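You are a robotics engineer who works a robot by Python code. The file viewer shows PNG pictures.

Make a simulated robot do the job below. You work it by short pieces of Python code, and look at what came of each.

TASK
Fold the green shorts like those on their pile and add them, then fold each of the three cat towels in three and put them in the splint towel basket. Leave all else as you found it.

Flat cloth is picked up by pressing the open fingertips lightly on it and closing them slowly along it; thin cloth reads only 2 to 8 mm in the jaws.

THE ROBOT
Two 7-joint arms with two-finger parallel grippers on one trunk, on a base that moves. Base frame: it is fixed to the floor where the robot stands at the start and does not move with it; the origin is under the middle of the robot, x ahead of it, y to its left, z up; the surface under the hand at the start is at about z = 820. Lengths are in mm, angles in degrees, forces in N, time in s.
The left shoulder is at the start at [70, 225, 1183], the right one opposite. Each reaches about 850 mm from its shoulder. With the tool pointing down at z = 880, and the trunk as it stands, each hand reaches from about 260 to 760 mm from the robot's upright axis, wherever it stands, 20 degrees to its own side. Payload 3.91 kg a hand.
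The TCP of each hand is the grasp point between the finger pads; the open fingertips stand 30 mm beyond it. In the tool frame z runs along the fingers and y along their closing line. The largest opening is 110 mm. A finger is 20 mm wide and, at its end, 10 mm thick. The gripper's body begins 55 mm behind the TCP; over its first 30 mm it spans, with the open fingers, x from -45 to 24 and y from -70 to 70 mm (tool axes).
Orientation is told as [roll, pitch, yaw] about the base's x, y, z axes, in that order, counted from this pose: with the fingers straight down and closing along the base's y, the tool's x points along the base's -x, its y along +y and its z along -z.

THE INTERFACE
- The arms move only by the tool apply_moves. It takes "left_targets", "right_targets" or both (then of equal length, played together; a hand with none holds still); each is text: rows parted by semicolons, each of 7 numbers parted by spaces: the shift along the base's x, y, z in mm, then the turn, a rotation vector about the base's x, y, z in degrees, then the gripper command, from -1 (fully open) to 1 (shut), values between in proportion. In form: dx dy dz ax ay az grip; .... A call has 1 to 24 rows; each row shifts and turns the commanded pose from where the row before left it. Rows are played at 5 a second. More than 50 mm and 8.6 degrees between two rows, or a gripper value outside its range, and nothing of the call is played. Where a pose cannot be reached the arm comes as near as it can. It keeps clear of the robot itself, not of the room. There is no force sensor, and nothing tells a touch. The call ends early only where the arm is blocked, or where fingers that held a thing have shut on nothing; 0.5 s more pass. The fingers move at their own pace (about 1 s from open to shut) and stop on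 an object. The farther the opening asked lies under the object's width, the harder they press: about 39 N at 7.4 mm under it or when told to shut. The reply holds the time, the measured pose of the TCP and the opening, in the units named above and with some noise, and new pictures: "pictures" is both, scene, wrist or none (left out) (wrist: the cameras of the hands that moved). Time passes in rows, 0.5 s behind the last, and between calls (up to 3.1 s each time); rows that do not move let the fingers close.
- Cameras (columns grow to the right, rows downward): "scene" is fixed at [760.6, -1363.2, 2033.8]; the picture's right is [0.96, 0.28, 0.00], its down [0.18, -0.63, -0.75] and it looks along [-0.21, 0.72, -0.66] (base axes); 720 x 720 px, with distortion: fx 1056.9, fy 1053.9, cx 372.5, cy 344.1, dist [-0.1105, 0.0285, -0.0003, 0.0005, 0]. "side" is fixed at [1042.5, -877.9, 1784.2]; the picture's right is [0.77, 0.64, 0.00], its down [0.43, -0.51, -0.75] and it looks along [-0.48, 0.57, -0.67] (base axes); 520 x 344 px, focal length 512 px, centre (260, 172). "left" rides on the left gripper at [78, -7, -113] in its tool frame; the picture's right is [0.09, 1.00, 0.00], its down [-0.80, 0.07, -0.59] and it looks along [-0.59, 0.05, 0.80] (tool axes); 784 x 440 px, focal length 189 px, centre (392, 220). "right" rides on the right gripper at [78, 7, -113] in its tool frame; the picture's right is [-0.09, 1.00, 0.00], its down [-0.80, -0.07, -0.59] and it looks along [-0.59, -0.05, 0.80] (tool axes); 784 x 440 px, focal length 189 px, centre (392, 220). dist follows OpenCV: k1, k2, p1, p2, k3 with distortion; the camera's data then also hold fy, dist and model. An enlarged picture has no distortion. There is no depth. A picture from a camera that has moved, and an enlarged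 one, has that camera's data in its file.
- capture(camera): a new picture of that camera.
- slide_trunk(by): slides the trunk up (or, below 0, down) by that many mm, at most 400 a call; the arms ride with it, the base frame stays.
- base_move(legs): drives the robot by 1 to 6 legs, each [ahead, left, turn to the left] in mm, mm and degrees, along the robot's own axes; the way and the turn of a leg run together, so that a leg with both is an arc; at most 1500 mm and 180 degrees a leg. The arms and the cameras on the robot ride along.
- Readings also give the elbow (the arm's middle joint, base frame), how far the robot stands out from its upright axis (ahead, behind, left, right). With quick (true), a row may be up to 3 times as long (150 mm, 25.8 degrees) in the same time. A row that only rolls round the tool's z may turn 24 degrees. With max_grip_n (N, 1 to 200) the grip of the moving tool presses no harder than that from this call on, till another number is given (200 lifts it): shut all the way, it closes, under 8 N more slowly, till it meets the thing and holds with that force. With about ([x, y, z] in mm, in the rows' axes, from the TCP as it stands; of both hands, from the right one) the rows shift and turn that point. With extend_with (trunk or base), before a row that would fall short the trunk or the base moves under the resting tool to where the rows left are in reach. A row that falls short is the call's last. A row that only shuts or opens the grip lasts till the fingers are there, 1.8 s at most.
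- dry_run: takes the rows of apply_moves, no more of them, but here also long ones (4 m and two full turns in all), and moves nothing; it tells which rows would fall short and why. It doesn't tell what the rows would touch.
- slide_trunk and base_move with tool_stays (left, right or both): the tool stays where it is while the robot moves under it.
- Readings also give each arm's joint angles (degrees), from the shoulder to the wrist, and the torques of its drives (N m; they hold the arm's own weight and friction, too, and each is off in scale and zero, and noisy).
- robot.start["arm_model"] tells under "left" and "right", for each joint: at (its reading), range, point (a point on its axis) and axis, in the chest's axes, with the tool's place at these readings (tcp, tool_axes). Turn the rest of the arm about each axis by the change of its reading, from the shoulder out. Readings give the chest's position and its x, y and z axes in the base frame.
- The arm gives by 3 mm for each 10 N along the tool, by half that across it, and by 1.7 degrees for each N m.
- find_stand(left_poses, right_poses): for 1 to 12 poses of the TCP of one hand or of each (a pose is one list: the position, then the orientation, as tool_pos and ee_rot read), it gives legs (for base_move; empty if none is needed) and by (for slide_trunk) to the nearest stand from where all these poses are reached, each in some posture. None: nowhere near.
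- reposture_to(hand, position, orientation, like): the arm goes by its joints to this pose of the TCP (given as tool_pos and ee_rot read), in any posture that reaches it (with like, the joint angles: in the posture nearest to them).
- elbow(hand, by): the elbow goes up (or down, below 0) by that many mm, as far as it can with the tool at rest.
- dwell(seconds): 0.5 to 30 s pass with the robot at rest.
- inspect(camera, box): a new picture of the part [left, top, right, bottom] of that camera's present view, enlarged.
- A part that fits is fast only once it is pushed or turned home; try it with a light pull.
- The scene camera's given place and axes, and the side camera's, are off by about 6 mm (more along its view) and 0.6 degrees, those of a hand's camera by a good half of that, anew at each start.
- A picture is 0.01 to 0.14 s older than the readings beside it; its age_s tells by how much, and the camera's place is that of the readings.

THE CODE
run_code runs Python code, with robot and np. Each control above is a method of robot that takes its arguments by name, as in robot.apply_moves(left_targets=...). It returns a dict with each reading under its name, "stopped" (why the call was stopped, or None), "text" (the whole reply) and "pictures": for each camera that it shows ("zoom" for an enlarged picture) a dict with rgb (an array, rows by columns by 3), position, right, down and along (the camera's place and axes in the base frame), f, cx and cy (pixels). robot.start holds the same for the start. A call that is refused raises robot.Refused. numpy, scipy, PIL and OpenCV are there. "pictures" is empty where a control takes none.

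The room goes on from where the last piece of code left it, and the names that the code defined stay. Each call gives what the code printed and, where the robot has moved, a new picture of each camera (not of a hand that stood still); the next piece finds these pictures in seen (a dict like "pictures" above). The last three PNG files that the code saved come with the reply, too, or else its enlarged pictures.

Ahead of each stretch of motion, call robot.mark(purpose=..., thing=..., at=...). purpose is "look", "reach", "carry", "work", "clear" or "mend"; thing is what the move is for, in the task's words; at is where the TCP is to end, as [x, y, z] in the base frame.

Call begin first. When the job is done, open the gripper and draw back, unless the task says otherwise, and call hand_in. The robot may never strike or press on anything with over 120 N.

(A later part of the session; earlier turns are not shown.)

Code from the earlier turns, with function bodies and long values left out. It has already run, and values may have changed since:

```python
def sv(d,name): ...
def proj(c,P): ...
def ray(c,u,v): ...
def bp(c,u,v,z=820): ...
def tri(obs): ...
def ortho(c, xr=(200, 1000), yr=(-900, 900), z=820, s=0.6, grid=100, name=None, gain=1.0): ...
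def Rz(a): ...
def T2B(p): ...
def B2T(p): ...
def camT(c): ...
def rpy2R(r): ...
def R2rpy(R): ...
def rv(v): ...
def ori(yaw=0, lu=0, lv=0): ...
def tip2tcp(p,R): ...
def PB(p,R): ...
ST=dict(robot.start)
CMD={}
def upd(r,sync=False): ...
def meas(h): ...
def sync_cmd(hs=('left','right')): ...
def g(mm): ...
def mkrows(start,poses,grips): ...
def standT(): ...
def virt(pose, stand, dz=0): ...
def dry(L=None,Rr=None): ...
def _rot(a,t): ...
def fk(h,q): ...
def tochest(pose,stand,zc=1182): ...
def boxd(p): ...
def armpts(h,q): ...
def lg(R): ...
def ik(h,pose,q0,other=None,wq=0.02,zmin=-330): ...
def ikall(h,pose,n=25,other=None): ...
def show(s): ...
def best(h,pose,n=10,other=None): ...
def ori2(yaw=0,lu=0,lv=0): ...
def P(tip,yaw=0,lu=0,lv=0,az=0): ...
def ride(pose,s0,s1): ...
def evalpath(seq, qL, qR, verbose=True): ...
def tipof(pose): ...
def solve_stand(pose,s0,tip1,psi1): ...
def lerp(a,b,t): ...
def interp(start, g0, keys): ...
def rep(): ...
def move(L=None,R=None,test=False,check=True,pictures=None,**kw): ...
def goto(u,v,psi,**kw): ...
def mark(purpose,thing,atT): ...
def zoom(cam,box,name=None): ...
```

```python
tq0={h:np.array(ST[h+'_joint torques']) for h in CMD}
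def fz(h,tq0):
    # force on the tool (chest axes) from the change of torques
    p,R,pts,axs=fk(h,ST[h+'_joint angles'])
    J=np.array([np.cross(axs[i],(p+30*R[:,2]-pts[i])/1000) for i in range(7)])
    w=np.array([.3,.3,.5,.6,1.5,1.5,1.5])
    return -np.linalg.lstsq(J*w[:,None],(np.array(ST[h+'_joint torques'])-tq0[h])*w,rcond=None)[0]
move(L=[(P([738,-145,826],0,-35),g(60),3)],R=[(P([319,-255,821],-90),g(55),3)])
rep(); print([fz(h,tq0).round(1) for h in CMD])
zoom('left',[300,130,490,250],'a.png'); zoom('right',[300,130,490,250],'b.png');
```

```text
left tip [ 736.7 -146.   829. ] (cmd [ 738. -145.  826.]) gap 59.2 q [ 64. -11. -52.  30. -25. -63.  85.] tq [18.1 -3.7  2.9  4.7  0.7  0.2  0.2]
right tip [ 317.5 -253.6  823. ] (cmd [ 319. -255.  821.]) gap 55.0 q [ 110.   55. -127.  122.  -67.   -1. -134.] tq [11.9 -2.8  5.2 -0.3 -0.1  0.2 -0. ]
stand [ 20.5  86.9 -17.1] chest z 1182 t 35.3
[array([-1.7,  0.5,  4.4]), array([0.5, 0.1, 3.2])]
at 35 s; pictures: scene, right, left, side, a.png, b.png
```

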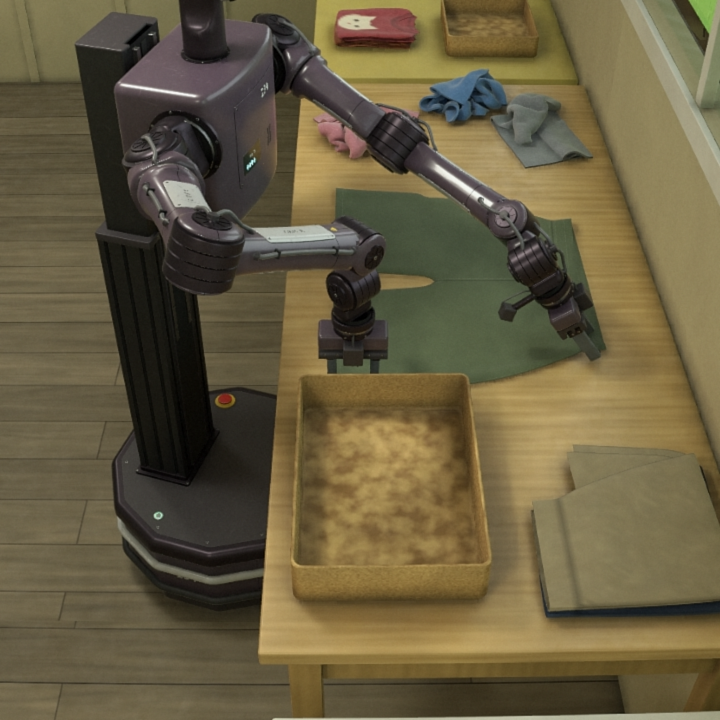

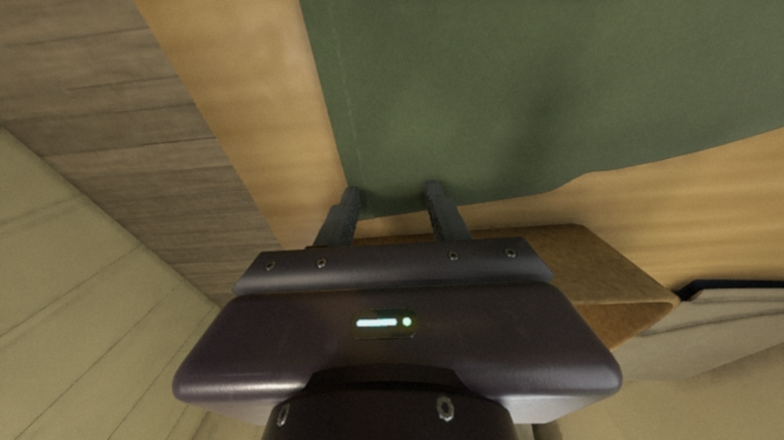

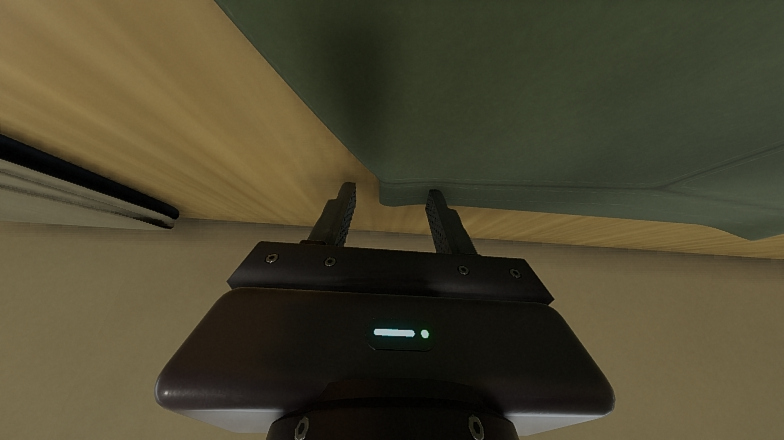

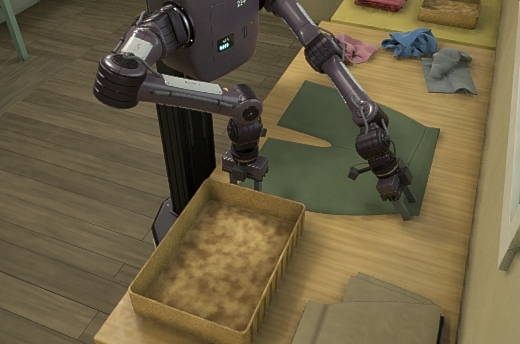

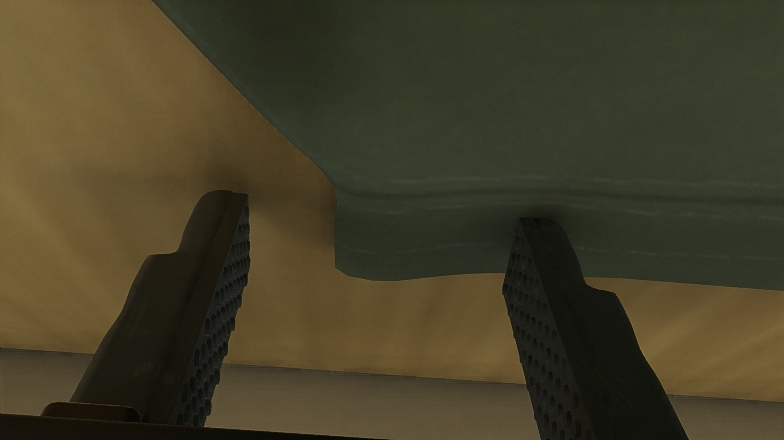

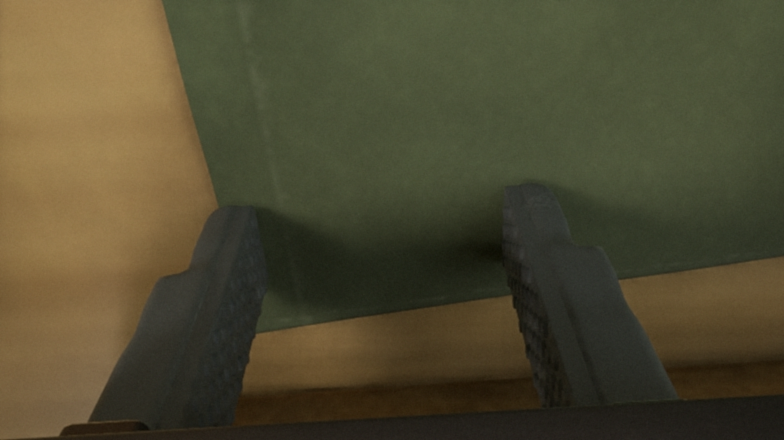

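```python
move(L=[(P([738,-122,825.5],0,-35),g(14),6),(P([738,-119,825.5],0,-35),1,2),(P([738,-119,825.5],0,-35),1,2)],
     R=[(P([338,-255,820.5],-90),g(14),6),(P([341,-255,820.5],-90),1,2),(P([341,-255,820.5],-90),1,2)])
rep()
mark('work','green shorts',[340,-240,915])
move(L=[(P([735,-110,862],0,-35,2),1,4)],R=[(P([341,-240,885],-90),1,4)])
rep()
zoom('side',[220,110,440,250],'a.png');zoom('scene',[300,230,630,420],'b.png');
```

```text
left tip [ 735.8 -122.1  829.1] (cmd [ 738.  -119.   825.5]) gap 8.8 q [ 61.  -5. -51.  40. -28. -66.  87.] tq [17.4 -1.6  4.2  3.5  0.7 -0.3  0.1]
right tip [ 339.1 -253.9  822.9] (cmd [ 341.  -255.   820.5]) gap 4.0 q [ 109.   52. -126.  118.  -66.    1. -134.] tq [12.4 -2.5  5.3 -0.9  0.1 -0.2  0. ]
stand [ 20.5  86.9 -17.1] chest z 1182 t 37.3
left tip [ 733.1 -110.9  862.5] (cmd [ 735. -110.  862.]) gap 8.5 q [ 59.  -1. -45.  50. -34. -71.  88.] tq [20.6 -3.5  4.9  6.2  1.1  0.1  0.1]
right tip [ 340.  -239.8  885.6] (cmd [ 341. -240.  885.]) gap 4.0 q [ 116.   52. -120.  122.  -74.    8. -130.] tq [13.  -3.   6.4 -1.5 -0.   0.1  0. ]
stand [ 20.5  86.9 -17.1] chest z 1182 t 38.7
at 39 s; pictures: scene, right, left, side, a.png, b.png
```

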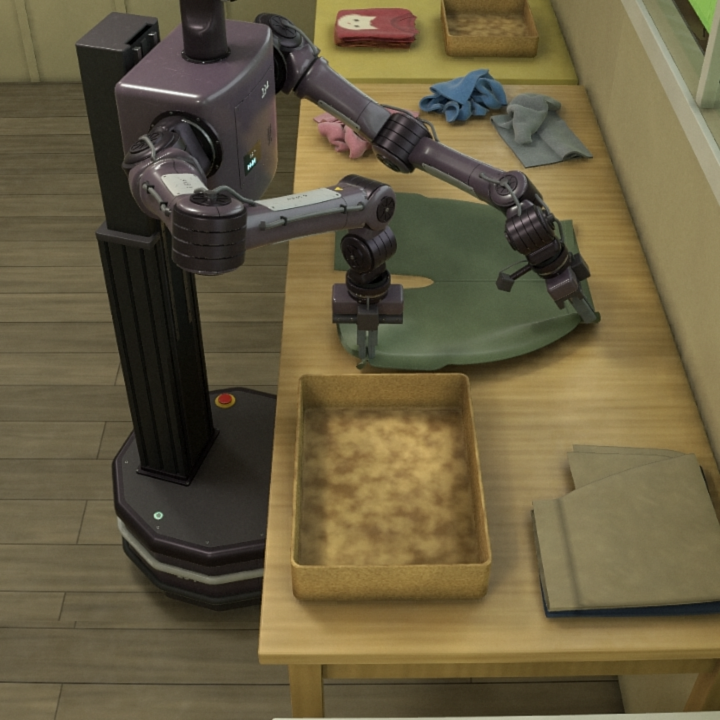

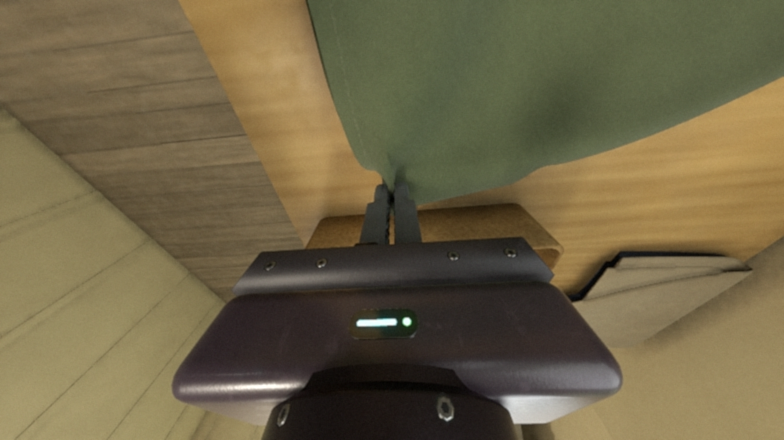

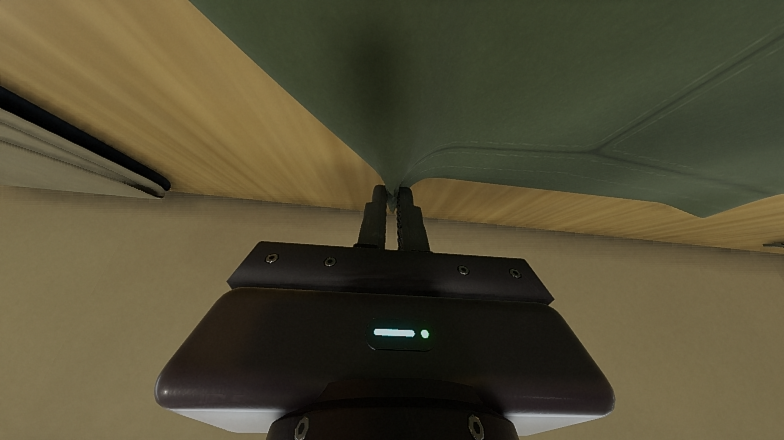

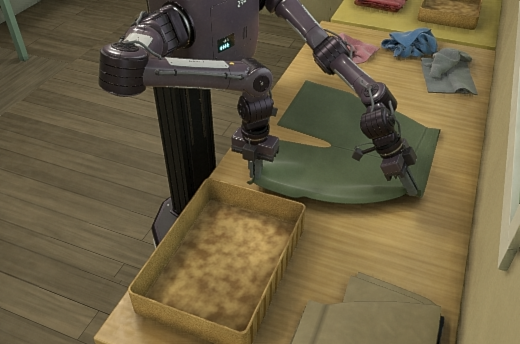

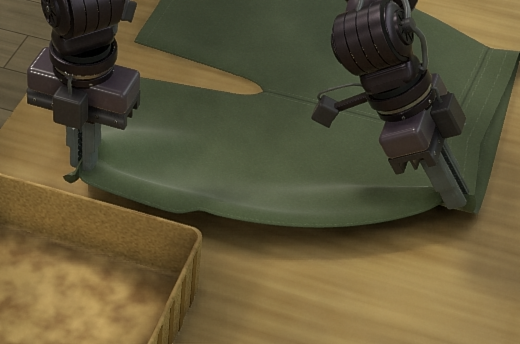

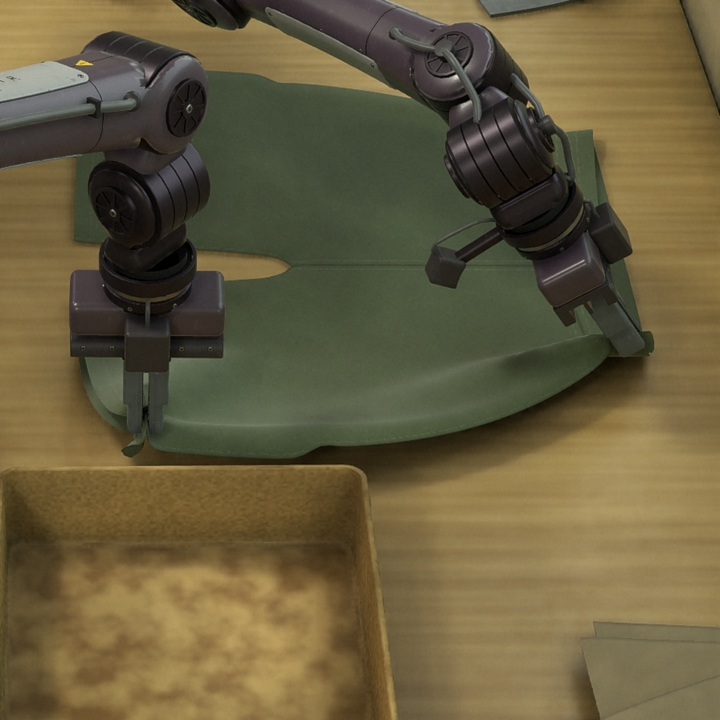

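```python
mark('work','green shorts',[345,30,1025])
move(L=[(P([728,-52,915],0,-35,10),1,6)],R=[(P([343,-205,945],-90),1,3),(P([347,-150,995],-90,0,3),1,3)])
u,v,ps=standT(); goto(u,v+178,ps); rep()
zoom('side',[220,50,460,210],'a.png');zoom('scene',[300,110,630,420],'b.png');
```

```text
left tip [724.3 122.4 915.4] (cmd [724.3 122.4 915.4]) gap 8.5 q [ 48.   6. -27.  72. -47. -78.  91.] tq [19.2 -1.6  4.2  6.8  1.   0.2  0.1]
right tip [343.9  26.5 995.4] (cmd [343.9  26.5 995.4]) gap 4.0 q [ 135.   34. -116.  126.  -72.   29. -110.] tq [12.7 -1.3  5.2 -4.   0.   0.   0. ]
stand [ 19.3 264.6 -17.4] chest z 1182 t 42.6
at 43 s; pictures: scene, right, left, side, a.png, b.png
```

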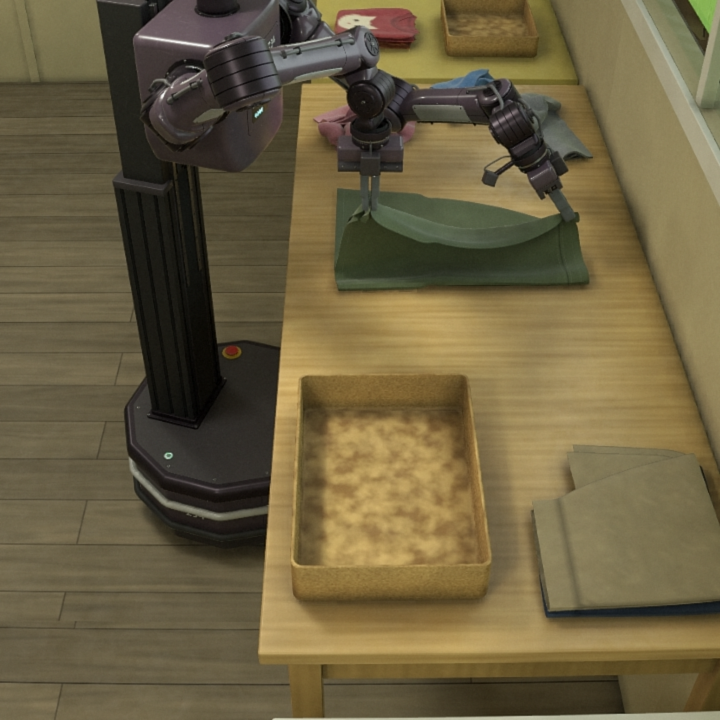

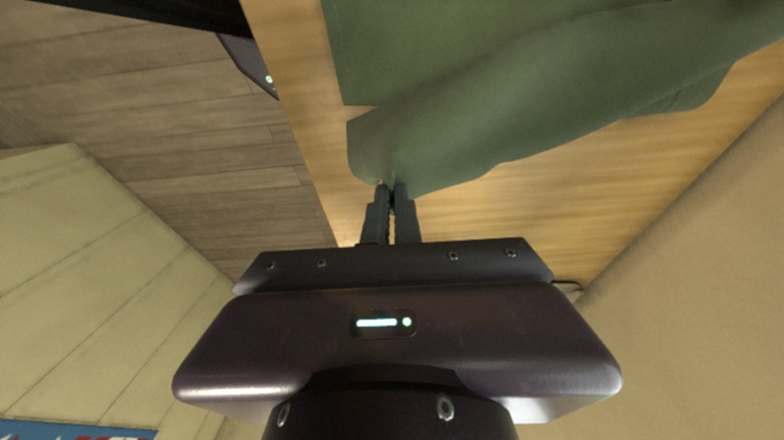

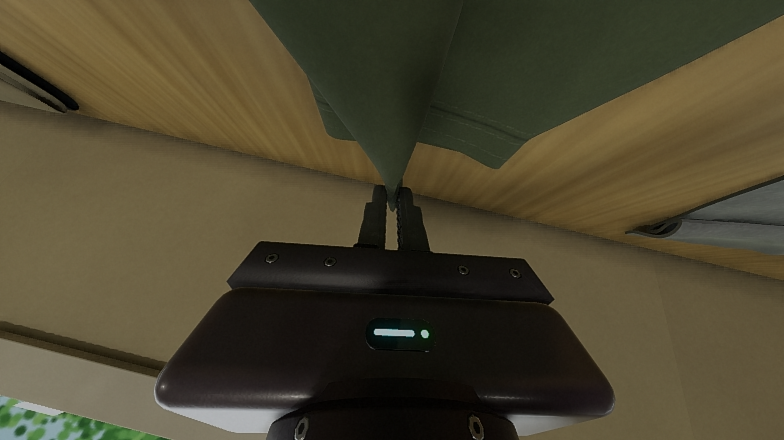

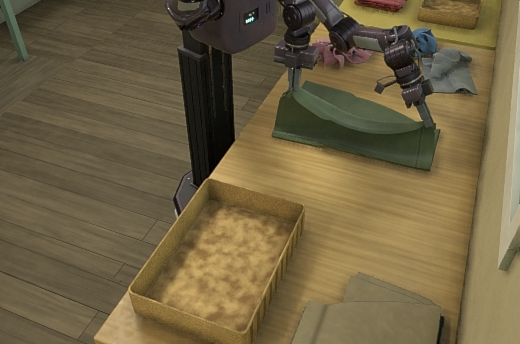

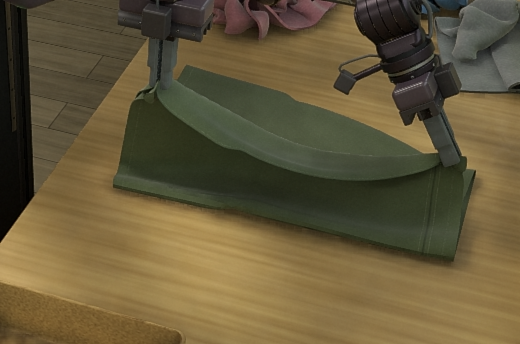

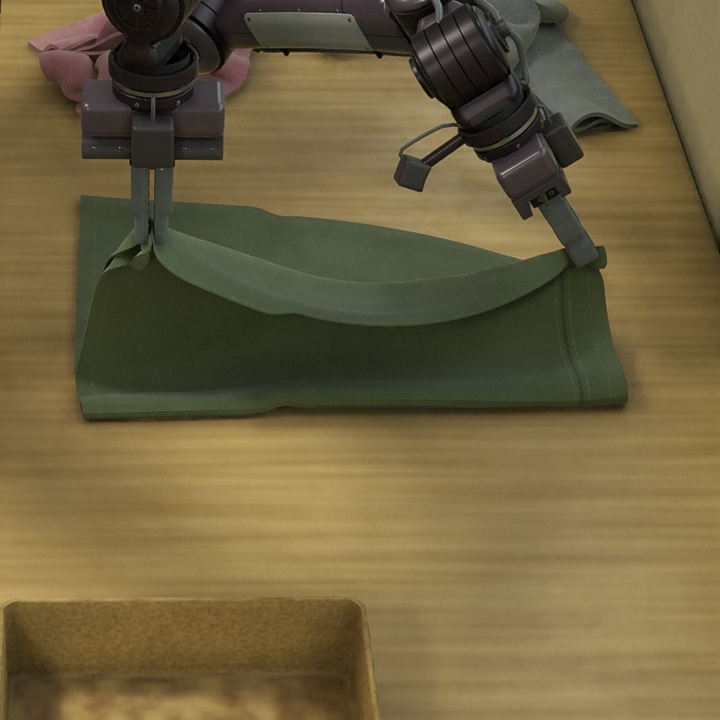

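```python
s0=standT(); sB=solve_stand(CMD['right'],s0,[342,205],-29); print(sB)
Wn=CMD['left']; Hn=ride(CMD['right'],s0,sB)
W3=P([735,195,845],0,-30,40); H3=P([338,315,845],-90,-8,28)
o=evalpath([(Wn,Hn,sB,1182),(lerp(Wn,W3,.5),lerp(Hn,H3,.5),sB,1182),(W3,H3,sB,1182)],ST['left_joint angles'],ST['right_joint angles'])
print(dry([virt(Wn,sB),virt(lerp(Wn,W3,.5),sB),virt(W3,sB)],[virt(Hn,sB),virt(lerp(Hn,H3,.5),sB),virt(H3,sB)])['text'])
```

```text
(np.float64(71.90230063533414), np.float64(503.4808315355605), -29)
L [ 67. -10. -42.  37. -25. -72.  94.] err 0.0 mar 13 clr 157 elbow [ 342.  156. -100.] 
   R [ 140.   30. -124.  124.  -65.   31. -110.] err 0.0 mar 19 clr 139 elbow [ 246. -363.  199.] | apart 103
L [ 51.   3. -37.  61. -27. -63.  98.] err 0.0 mar 26 clr 140 elbow [ 310.  227. -176.] 
   R [ 131.    9. -120.  128.  -64.   15.  -94.] err 0.0 mar 16 clr 108 elbow [ 299. -256.  189.] | apart 116
L [ 38.  12. -31.  71. -26. -47. 100.] err 0.0 mar 35 clr 127 elbow [ 263.  273. -221.] 
   R [ 119.  -19. -121.  119.  -71.    5.  -81.] err 0.1 mar 4 clr 42 elbow [ 313. -112.  127.] | apart 104
every row is in reach
at 43 s; pictures: scene, side
```

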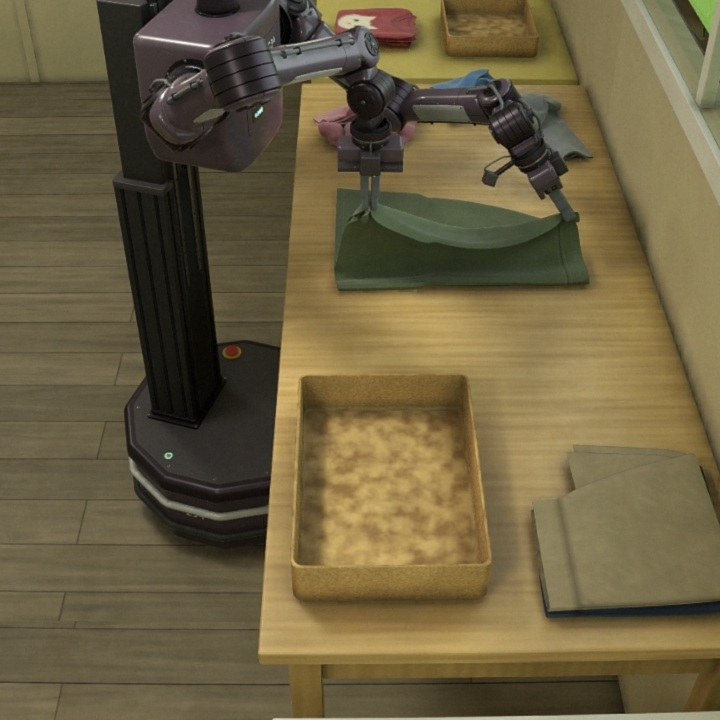

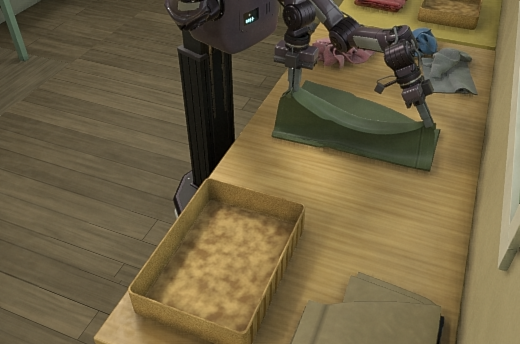

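```python
mark('work','green shorts',[342,205,1025])
goto(*sB,tool_stays='left'); rep()
zoom('side',[220,50,460,210],'a.png');zoom('scene',[300,110,630,420],'b.png');
```

```text
left tip [723.3 122.  915.3] (cmd [723.3 122.  915.3]) gap 8.5 q [ 65.  -9. -42.  42. -25. -75.  94.] tq [20.4 -3.4  3.8  7.   0.9  0.1  0.2]
right tip [340.5 203.7 994.9] (cmd [340.5 203.7 994.9]) gap 4.0 q [ 135.   34. -116.  126.  -72.   29. -110.] tq [12.8 -1.1  5.4 -3.8 -0.   0.2 -0. ]
stand [ 69.7 498.8 -28.6] chest z 1182 t 48.5
at 49 s; pictures: scene, right, side, a.png, b.png
```

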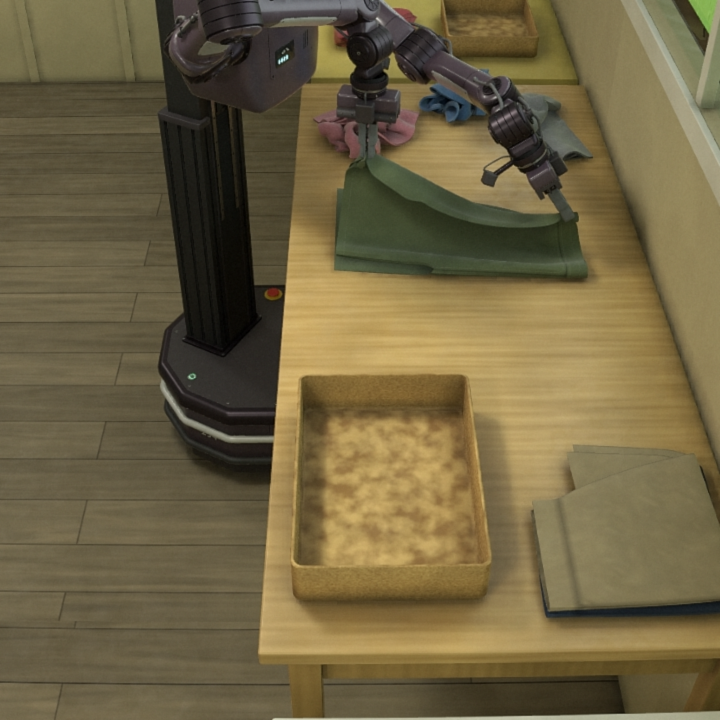

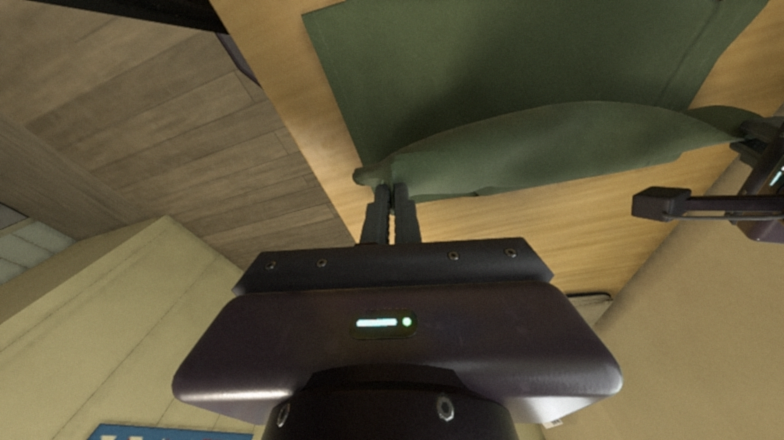

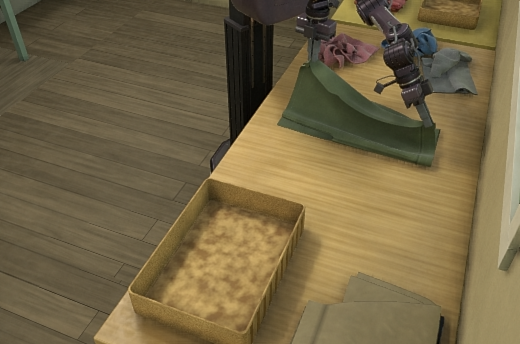

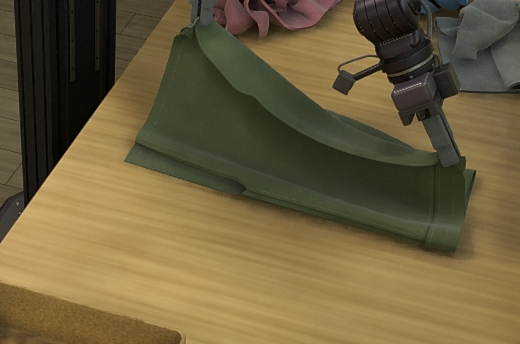

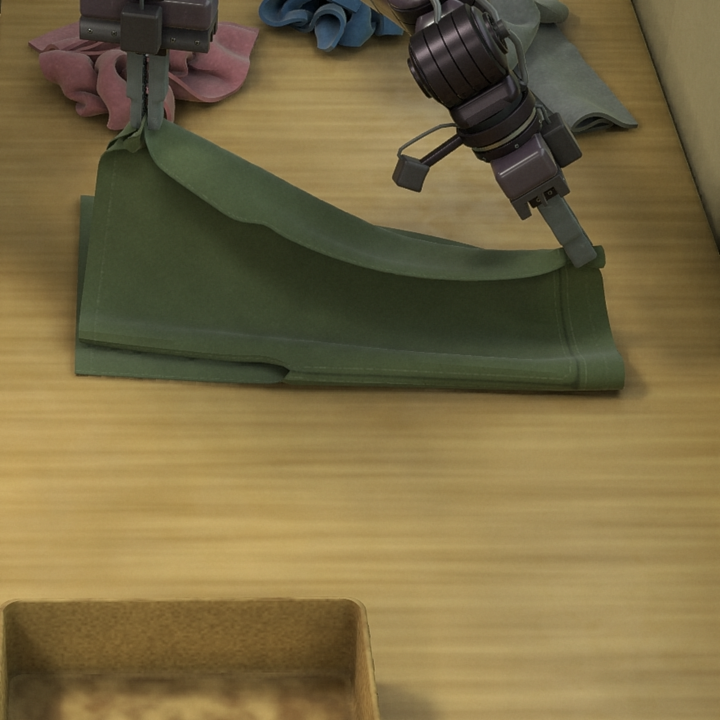

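```python
mark('work','green shorts',[335,330,872])
L=[(P([728,165,890],0,-30,55),1,8)]; R=[(P([342,280,925],-90,-5,32),1,8)]
if move(L,R,test=True): move(L,R)
rep()
zoom('side',[220,50,460,210],'a.png');zoom('scene',[300,80,630,390],'b.png');
```

```text
left rows 8 max step 8.7 mm 5.7 deg
right rows 8 max step 14.7 mm 4.0 deg
DRY: every row is in reach
left tip [728.4 164.6 890.8] (cmd [728. 165. 890.]) gap 8.0 q [ 34.  11. -28.  77. -22. -38. 103.] tq [16.5 -2.   5.   7.8  1.1  0.8  0.1]
right tip [342.1 280.5 925.7] (cmd [342. 280. 925.]) gap 4.0 q [ 134.  -13. -115.  124.  -73.   19.  -86.] tq [11.4  5.4  3.6 -2.6 -1.1  0.2  0. ]
stand [ 69.8 498.8 -28.6] chest z 1182 t 51.4
at 51 s; pictures: scene, right, left, side, a.png, b.png
```

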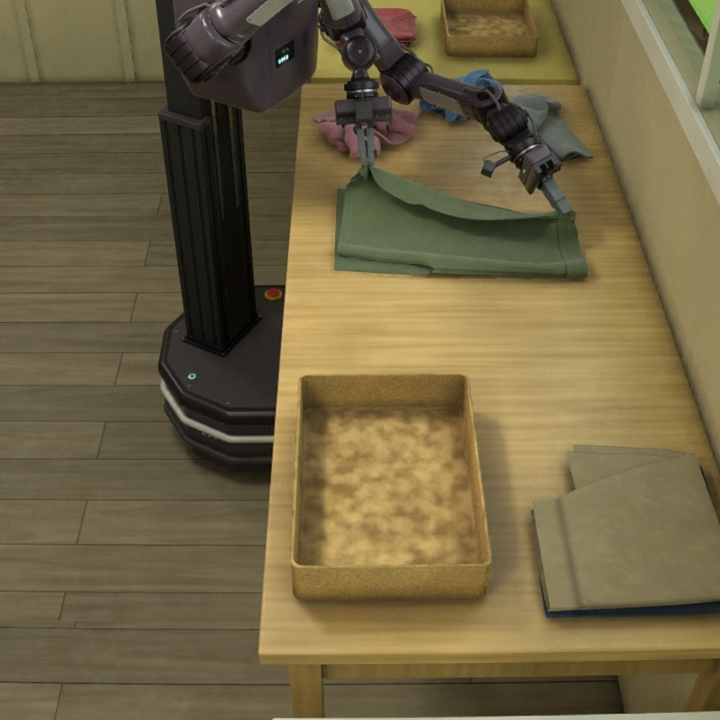

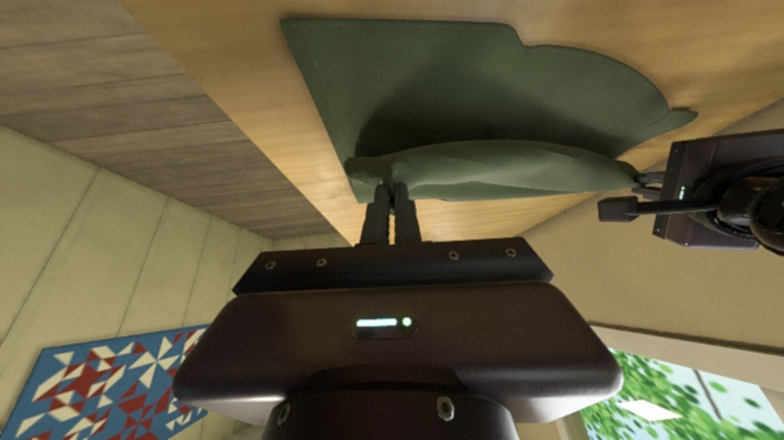

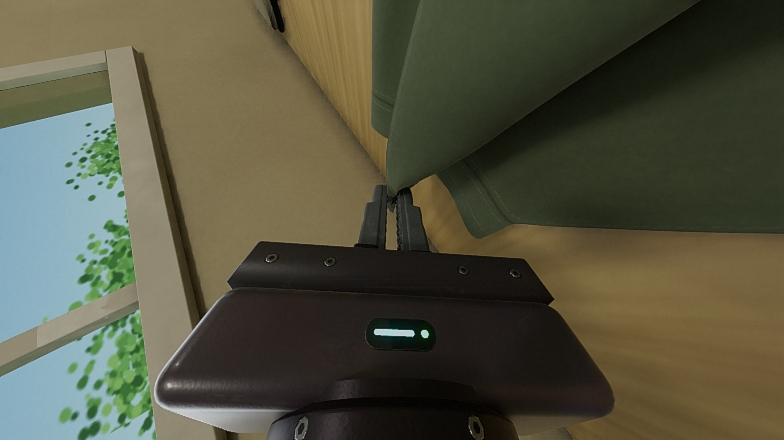

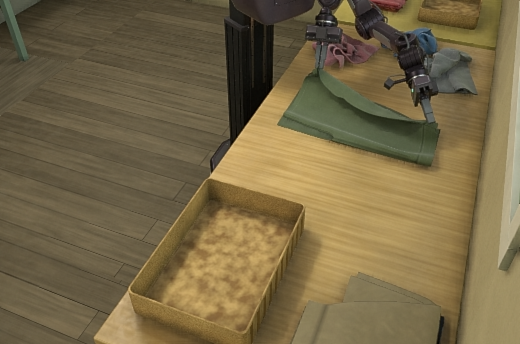

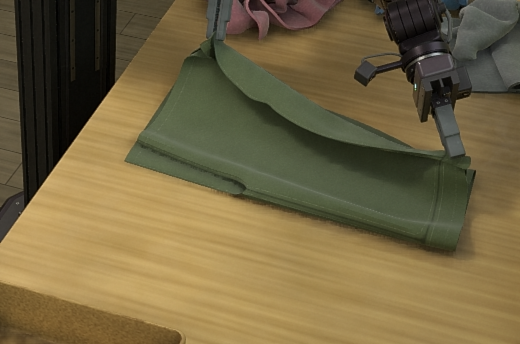

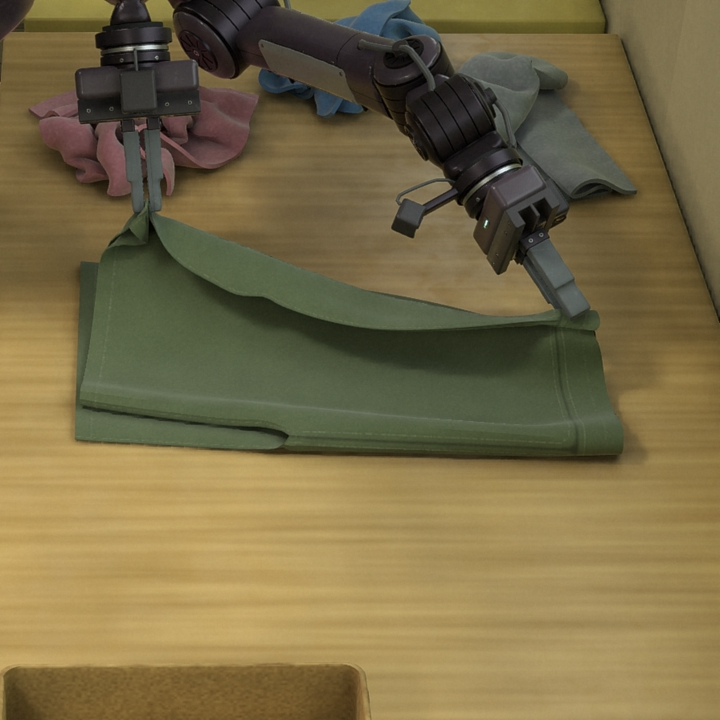

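```python
zs=zoom('scene',[300,80,630,390]); zd=zoom('side',[220,50,460,210])
print(tri([(zs,76,440),(zd,125,161)]),tri([(zs,81,404),(zd,139,143)]),tri([(zs,623,452),(zd,455,252)]),tri([(zs,283,437),(zd,241,189)]),tri([(zs,262,296),(zd,268,104)]))
print(tri([(zs,148,210),(zd,215,40)]))
ortho(zs,xr=(200,850),yr=(-50,450),z=825,s=1.4,grid=50,name='a.png',gain=1.2)
zr=zoom('right',[260,0,720,260]); ortho(zr,xr=(200,850),yr=(-50,450),z=824,s=1.4,grid=50,name='b.png',gain=1.2)
```

```text
(array([278.53732878,  84.25219326, 813.46748082]), [1.4, 1.4]) (array([282.55408773, 131.55929359, 816.97208552]), [0.6, 0.6]) (array([760.27061151,  66.42649809, 811.22990654]), [3.4, 3.4]) (array([460.23621516,  68.27616443, 827.43675772]), [1.8, 1.8]) (array([448.50855495, 229.55494407, 867.79977478]), [2.2, 2.2])
(array([344.67220031, 281.08183957, 926.40355397]), [0.6, 0.6])
at 51 s; pictures: a.png, b.png
```

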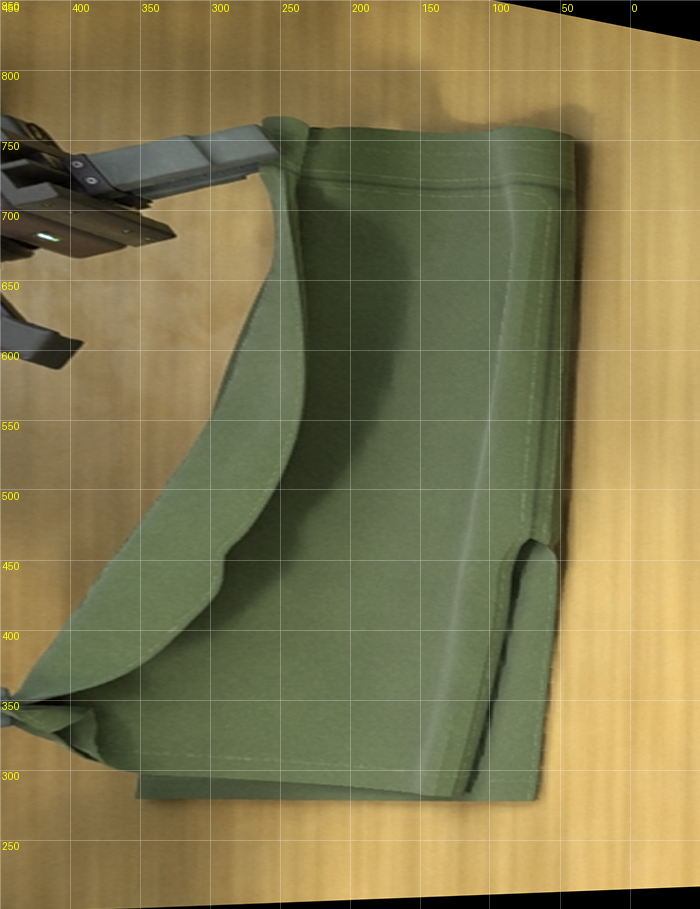

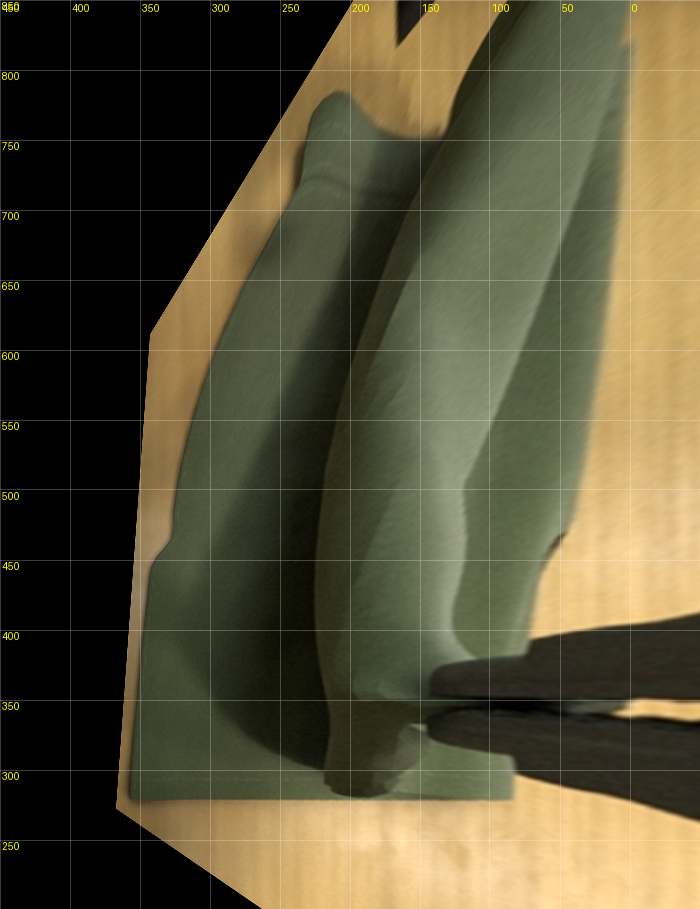

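```python
zoom('scene',[325,155,455,285],'a.png'); zoom('side',[270,55,390,155],'b.png'); zoom('right',[300,120,480,230],'c.png');
```

```text
at 51 s; pictures: a.png, b.png, c.png
```

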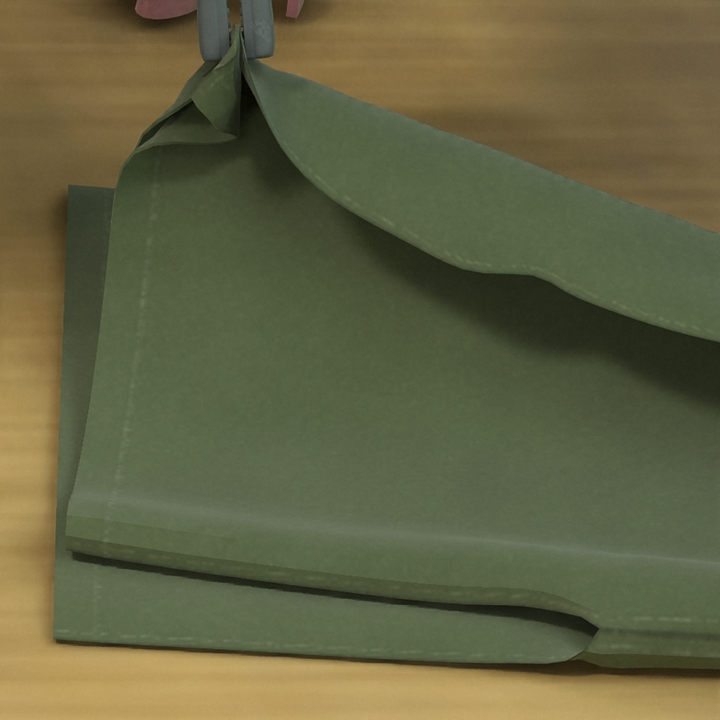

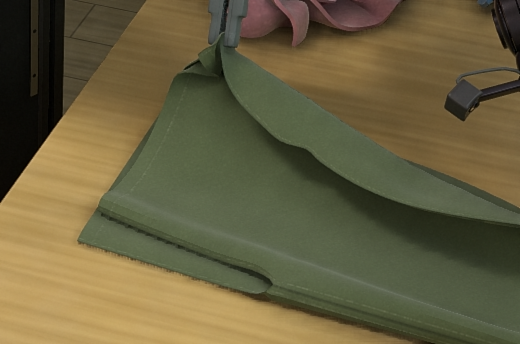

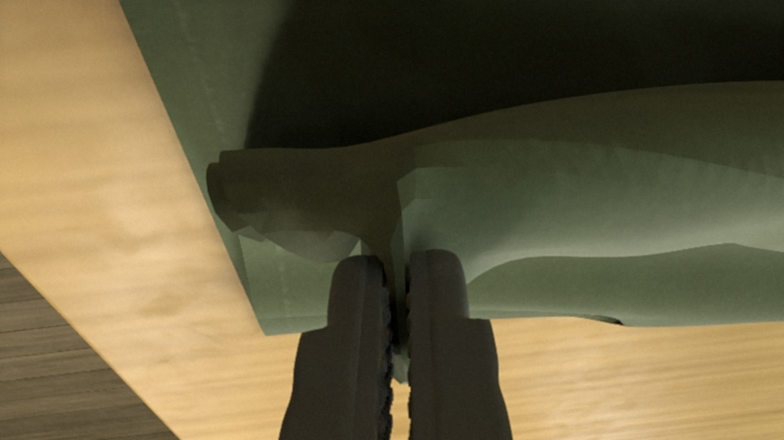

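```python
def lowest(pose,h,gap=10):
    p,R=pose; sy=-7 if h=='left' else 7
    pts=[[x,y,z] for x in(-45,24) for y in(-70,70) for z in(-55,-85)]+[[x,y,30] for x in(-10,10) for y in(-gap/2-10,gap/2+10)]+[[78+a,sy+b,-113+c] for a in(-20,20) for b in(-20,20) for c in(-20,20)]+[[x,y,z] for x in(-50,50) for y in (-50,50) for z in(-140,-200)]
    W=p+np.array(pts)@R.T
    return dict(body=W[:8,2].min().round(),tips=W[8:12,2].min().round(),cam=W[12:20,2].min().round(),wrist=W[20:,2].min().round(),umax=W[:,0].max().round())
W3=P([735,194,846],0,-25,45); H3=P([340,322,843],-90,-5,30)
print(lowest(W3,'left'),lowest(H3,'right'))
L=[(W3,1,7)]; R=[(H3,1,7)]
if move(L,R,test=True): move(L,R)
rep()
zoom('side',[220,50,460,210],'a.png');zs=zoom('scene',[300,80,630,390],'b.png');
```

```text
{'body': np.float64(844.0), 'tips': np.float64(832.0), 'cam': np.float64(886.0), 'wrist': np.float64(905.0), 'umax': np.float64(744.0)} {'body': np.float64(899.0), 'tips': np.float64(837.0), 'cam': np.float64(899.0), 'wrist': np.float64(961.0), 'umax': np.float64(402.0)}
left rows 7 max step 7.0 mm 1.6 deg
right rows 7 max step 13.0 mm 0.3 deg
DRY: every row is in reach
left tip [735.1 194.3 846.7] (cmd [735. 194. 846.]) gap 8.0 q [ 37.  12. -26.  72. -34. -42. 103.] tq [17.  -1.5  5.   7.7  1.   0.6  0.2]
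right tip [339.9 322.7 844.5] (cmd [340. 322. 843.]) gap 4.0 q [ 111.  -19. -117.  113.  -83.    6.  -83.] tq [11.9  3.6  5.5 -0.6 -0.6  0.2  0. ]
stand [ 69.8 498.8 -28.6] chest z 1182 t 53.3
at 53 s; pictures: scene, right, left, side, a.png, b.png
```

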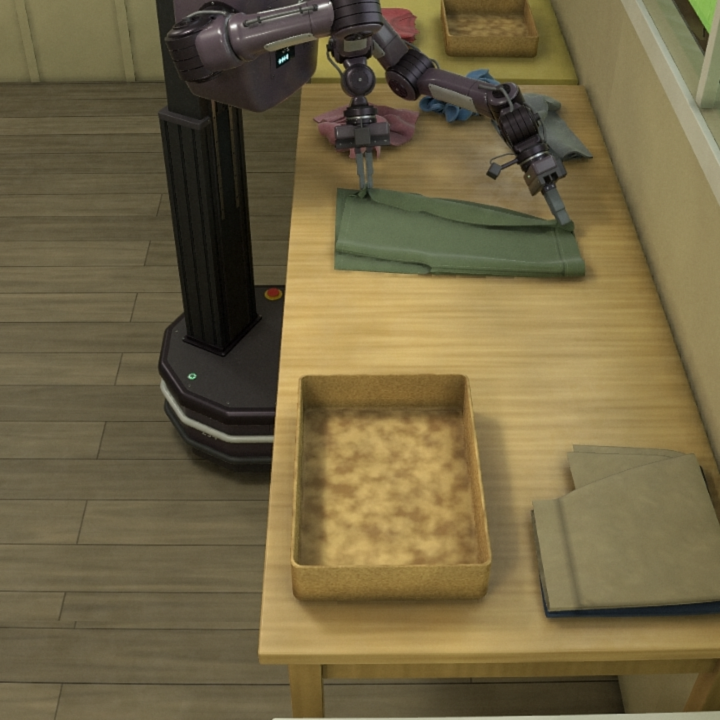

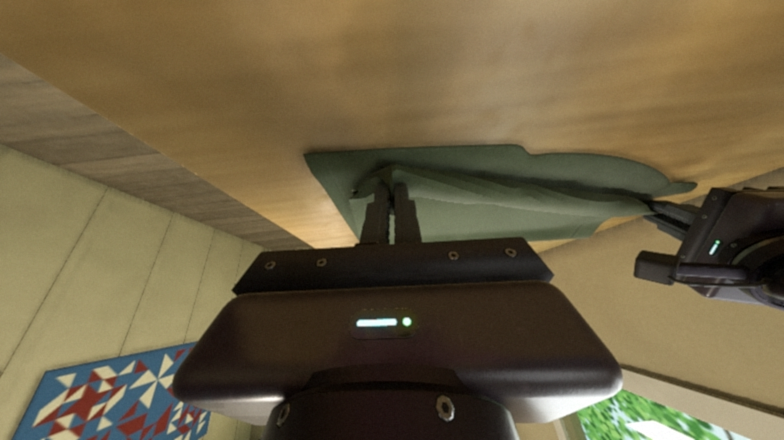

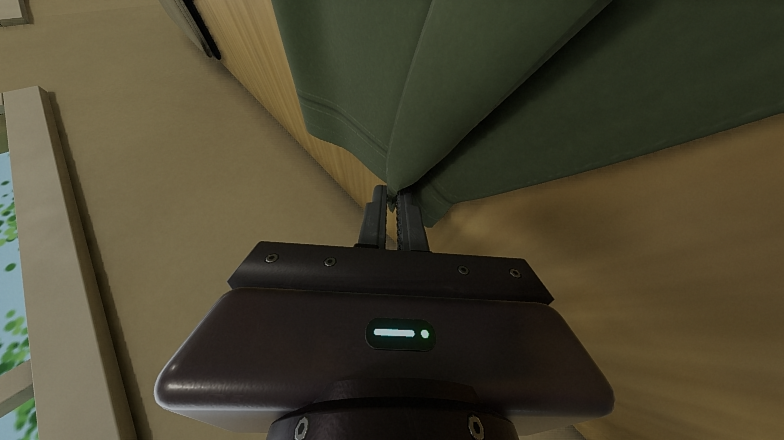

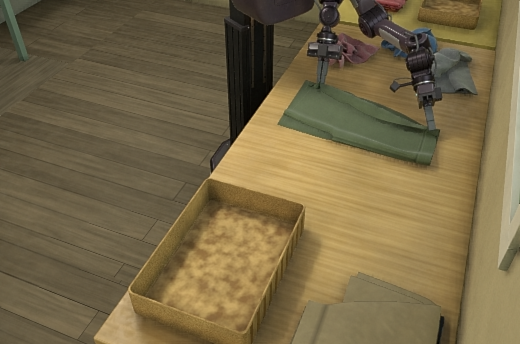

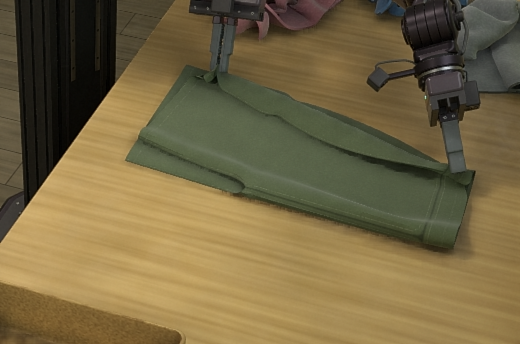

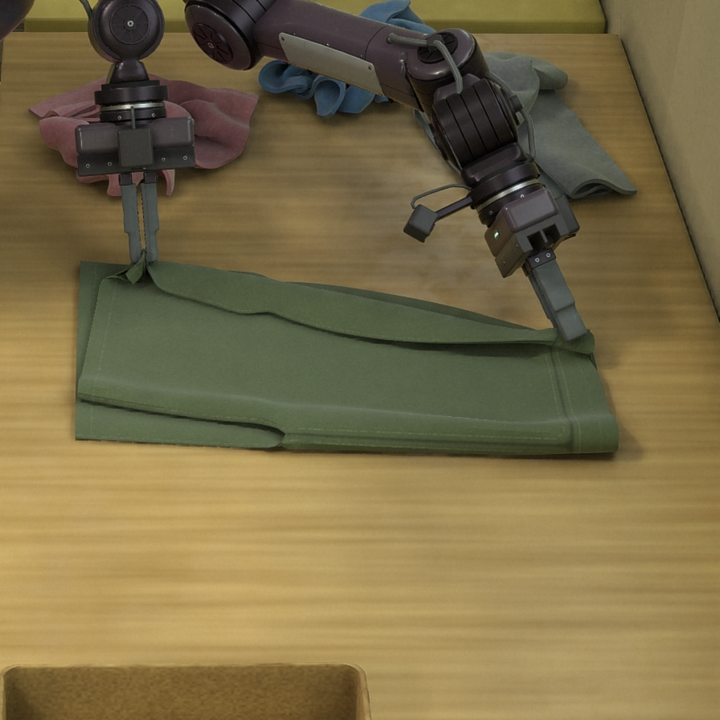

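```python
mark('clear','green shorts',[325,365,930])
L=[(P([735,186,855],0,-25,42),g(34),3),(P([733,228,865],0,-25,42),g(36),3),(P([720,255,920],0,-25,30),g(45),3)]
R=[(P([322,324,843],-90,-5,30),g(45),3),(P([322,350,852],-90,-3,25),g(45),3),(P([330,350,915],-90,0,15),g(45),3)]
if move(L,R,test=True): move(L,R)
rep()
zoom('side',[220,50,460,210],'a.png');zs=zoom('scene',[300,80,630,390],'b.png');
```

```text
left rows 9 max step 27.3 mm 4.0 deg
right rows 9 max step 29.7 mm 3.5 deg
DRY: every row is in reach
left tip [719.7 253.8 920.3] (cmd [720. 255. 920.]) gap 45.0 q [ 42.   9. -14.  81. -66. -67. 118.] tq [17.7 -0.9  3.8  6.9  1.1  0.2  0.1]
right tip [329.4 349.6 914.8] (cmd [330. 350. 915.]) gap 45.0 q [ 126.   -5. -108.  122.  -69.   21.  -86.] tq [11.5  5.   4.8 -2.4 -0.4 -0.  -0. ]
stand [ 69.8 498.8 -28.6] chest z 1183 t 56.3
at 56 s; pictures: scene, right, left, side, a.png, b.png
```

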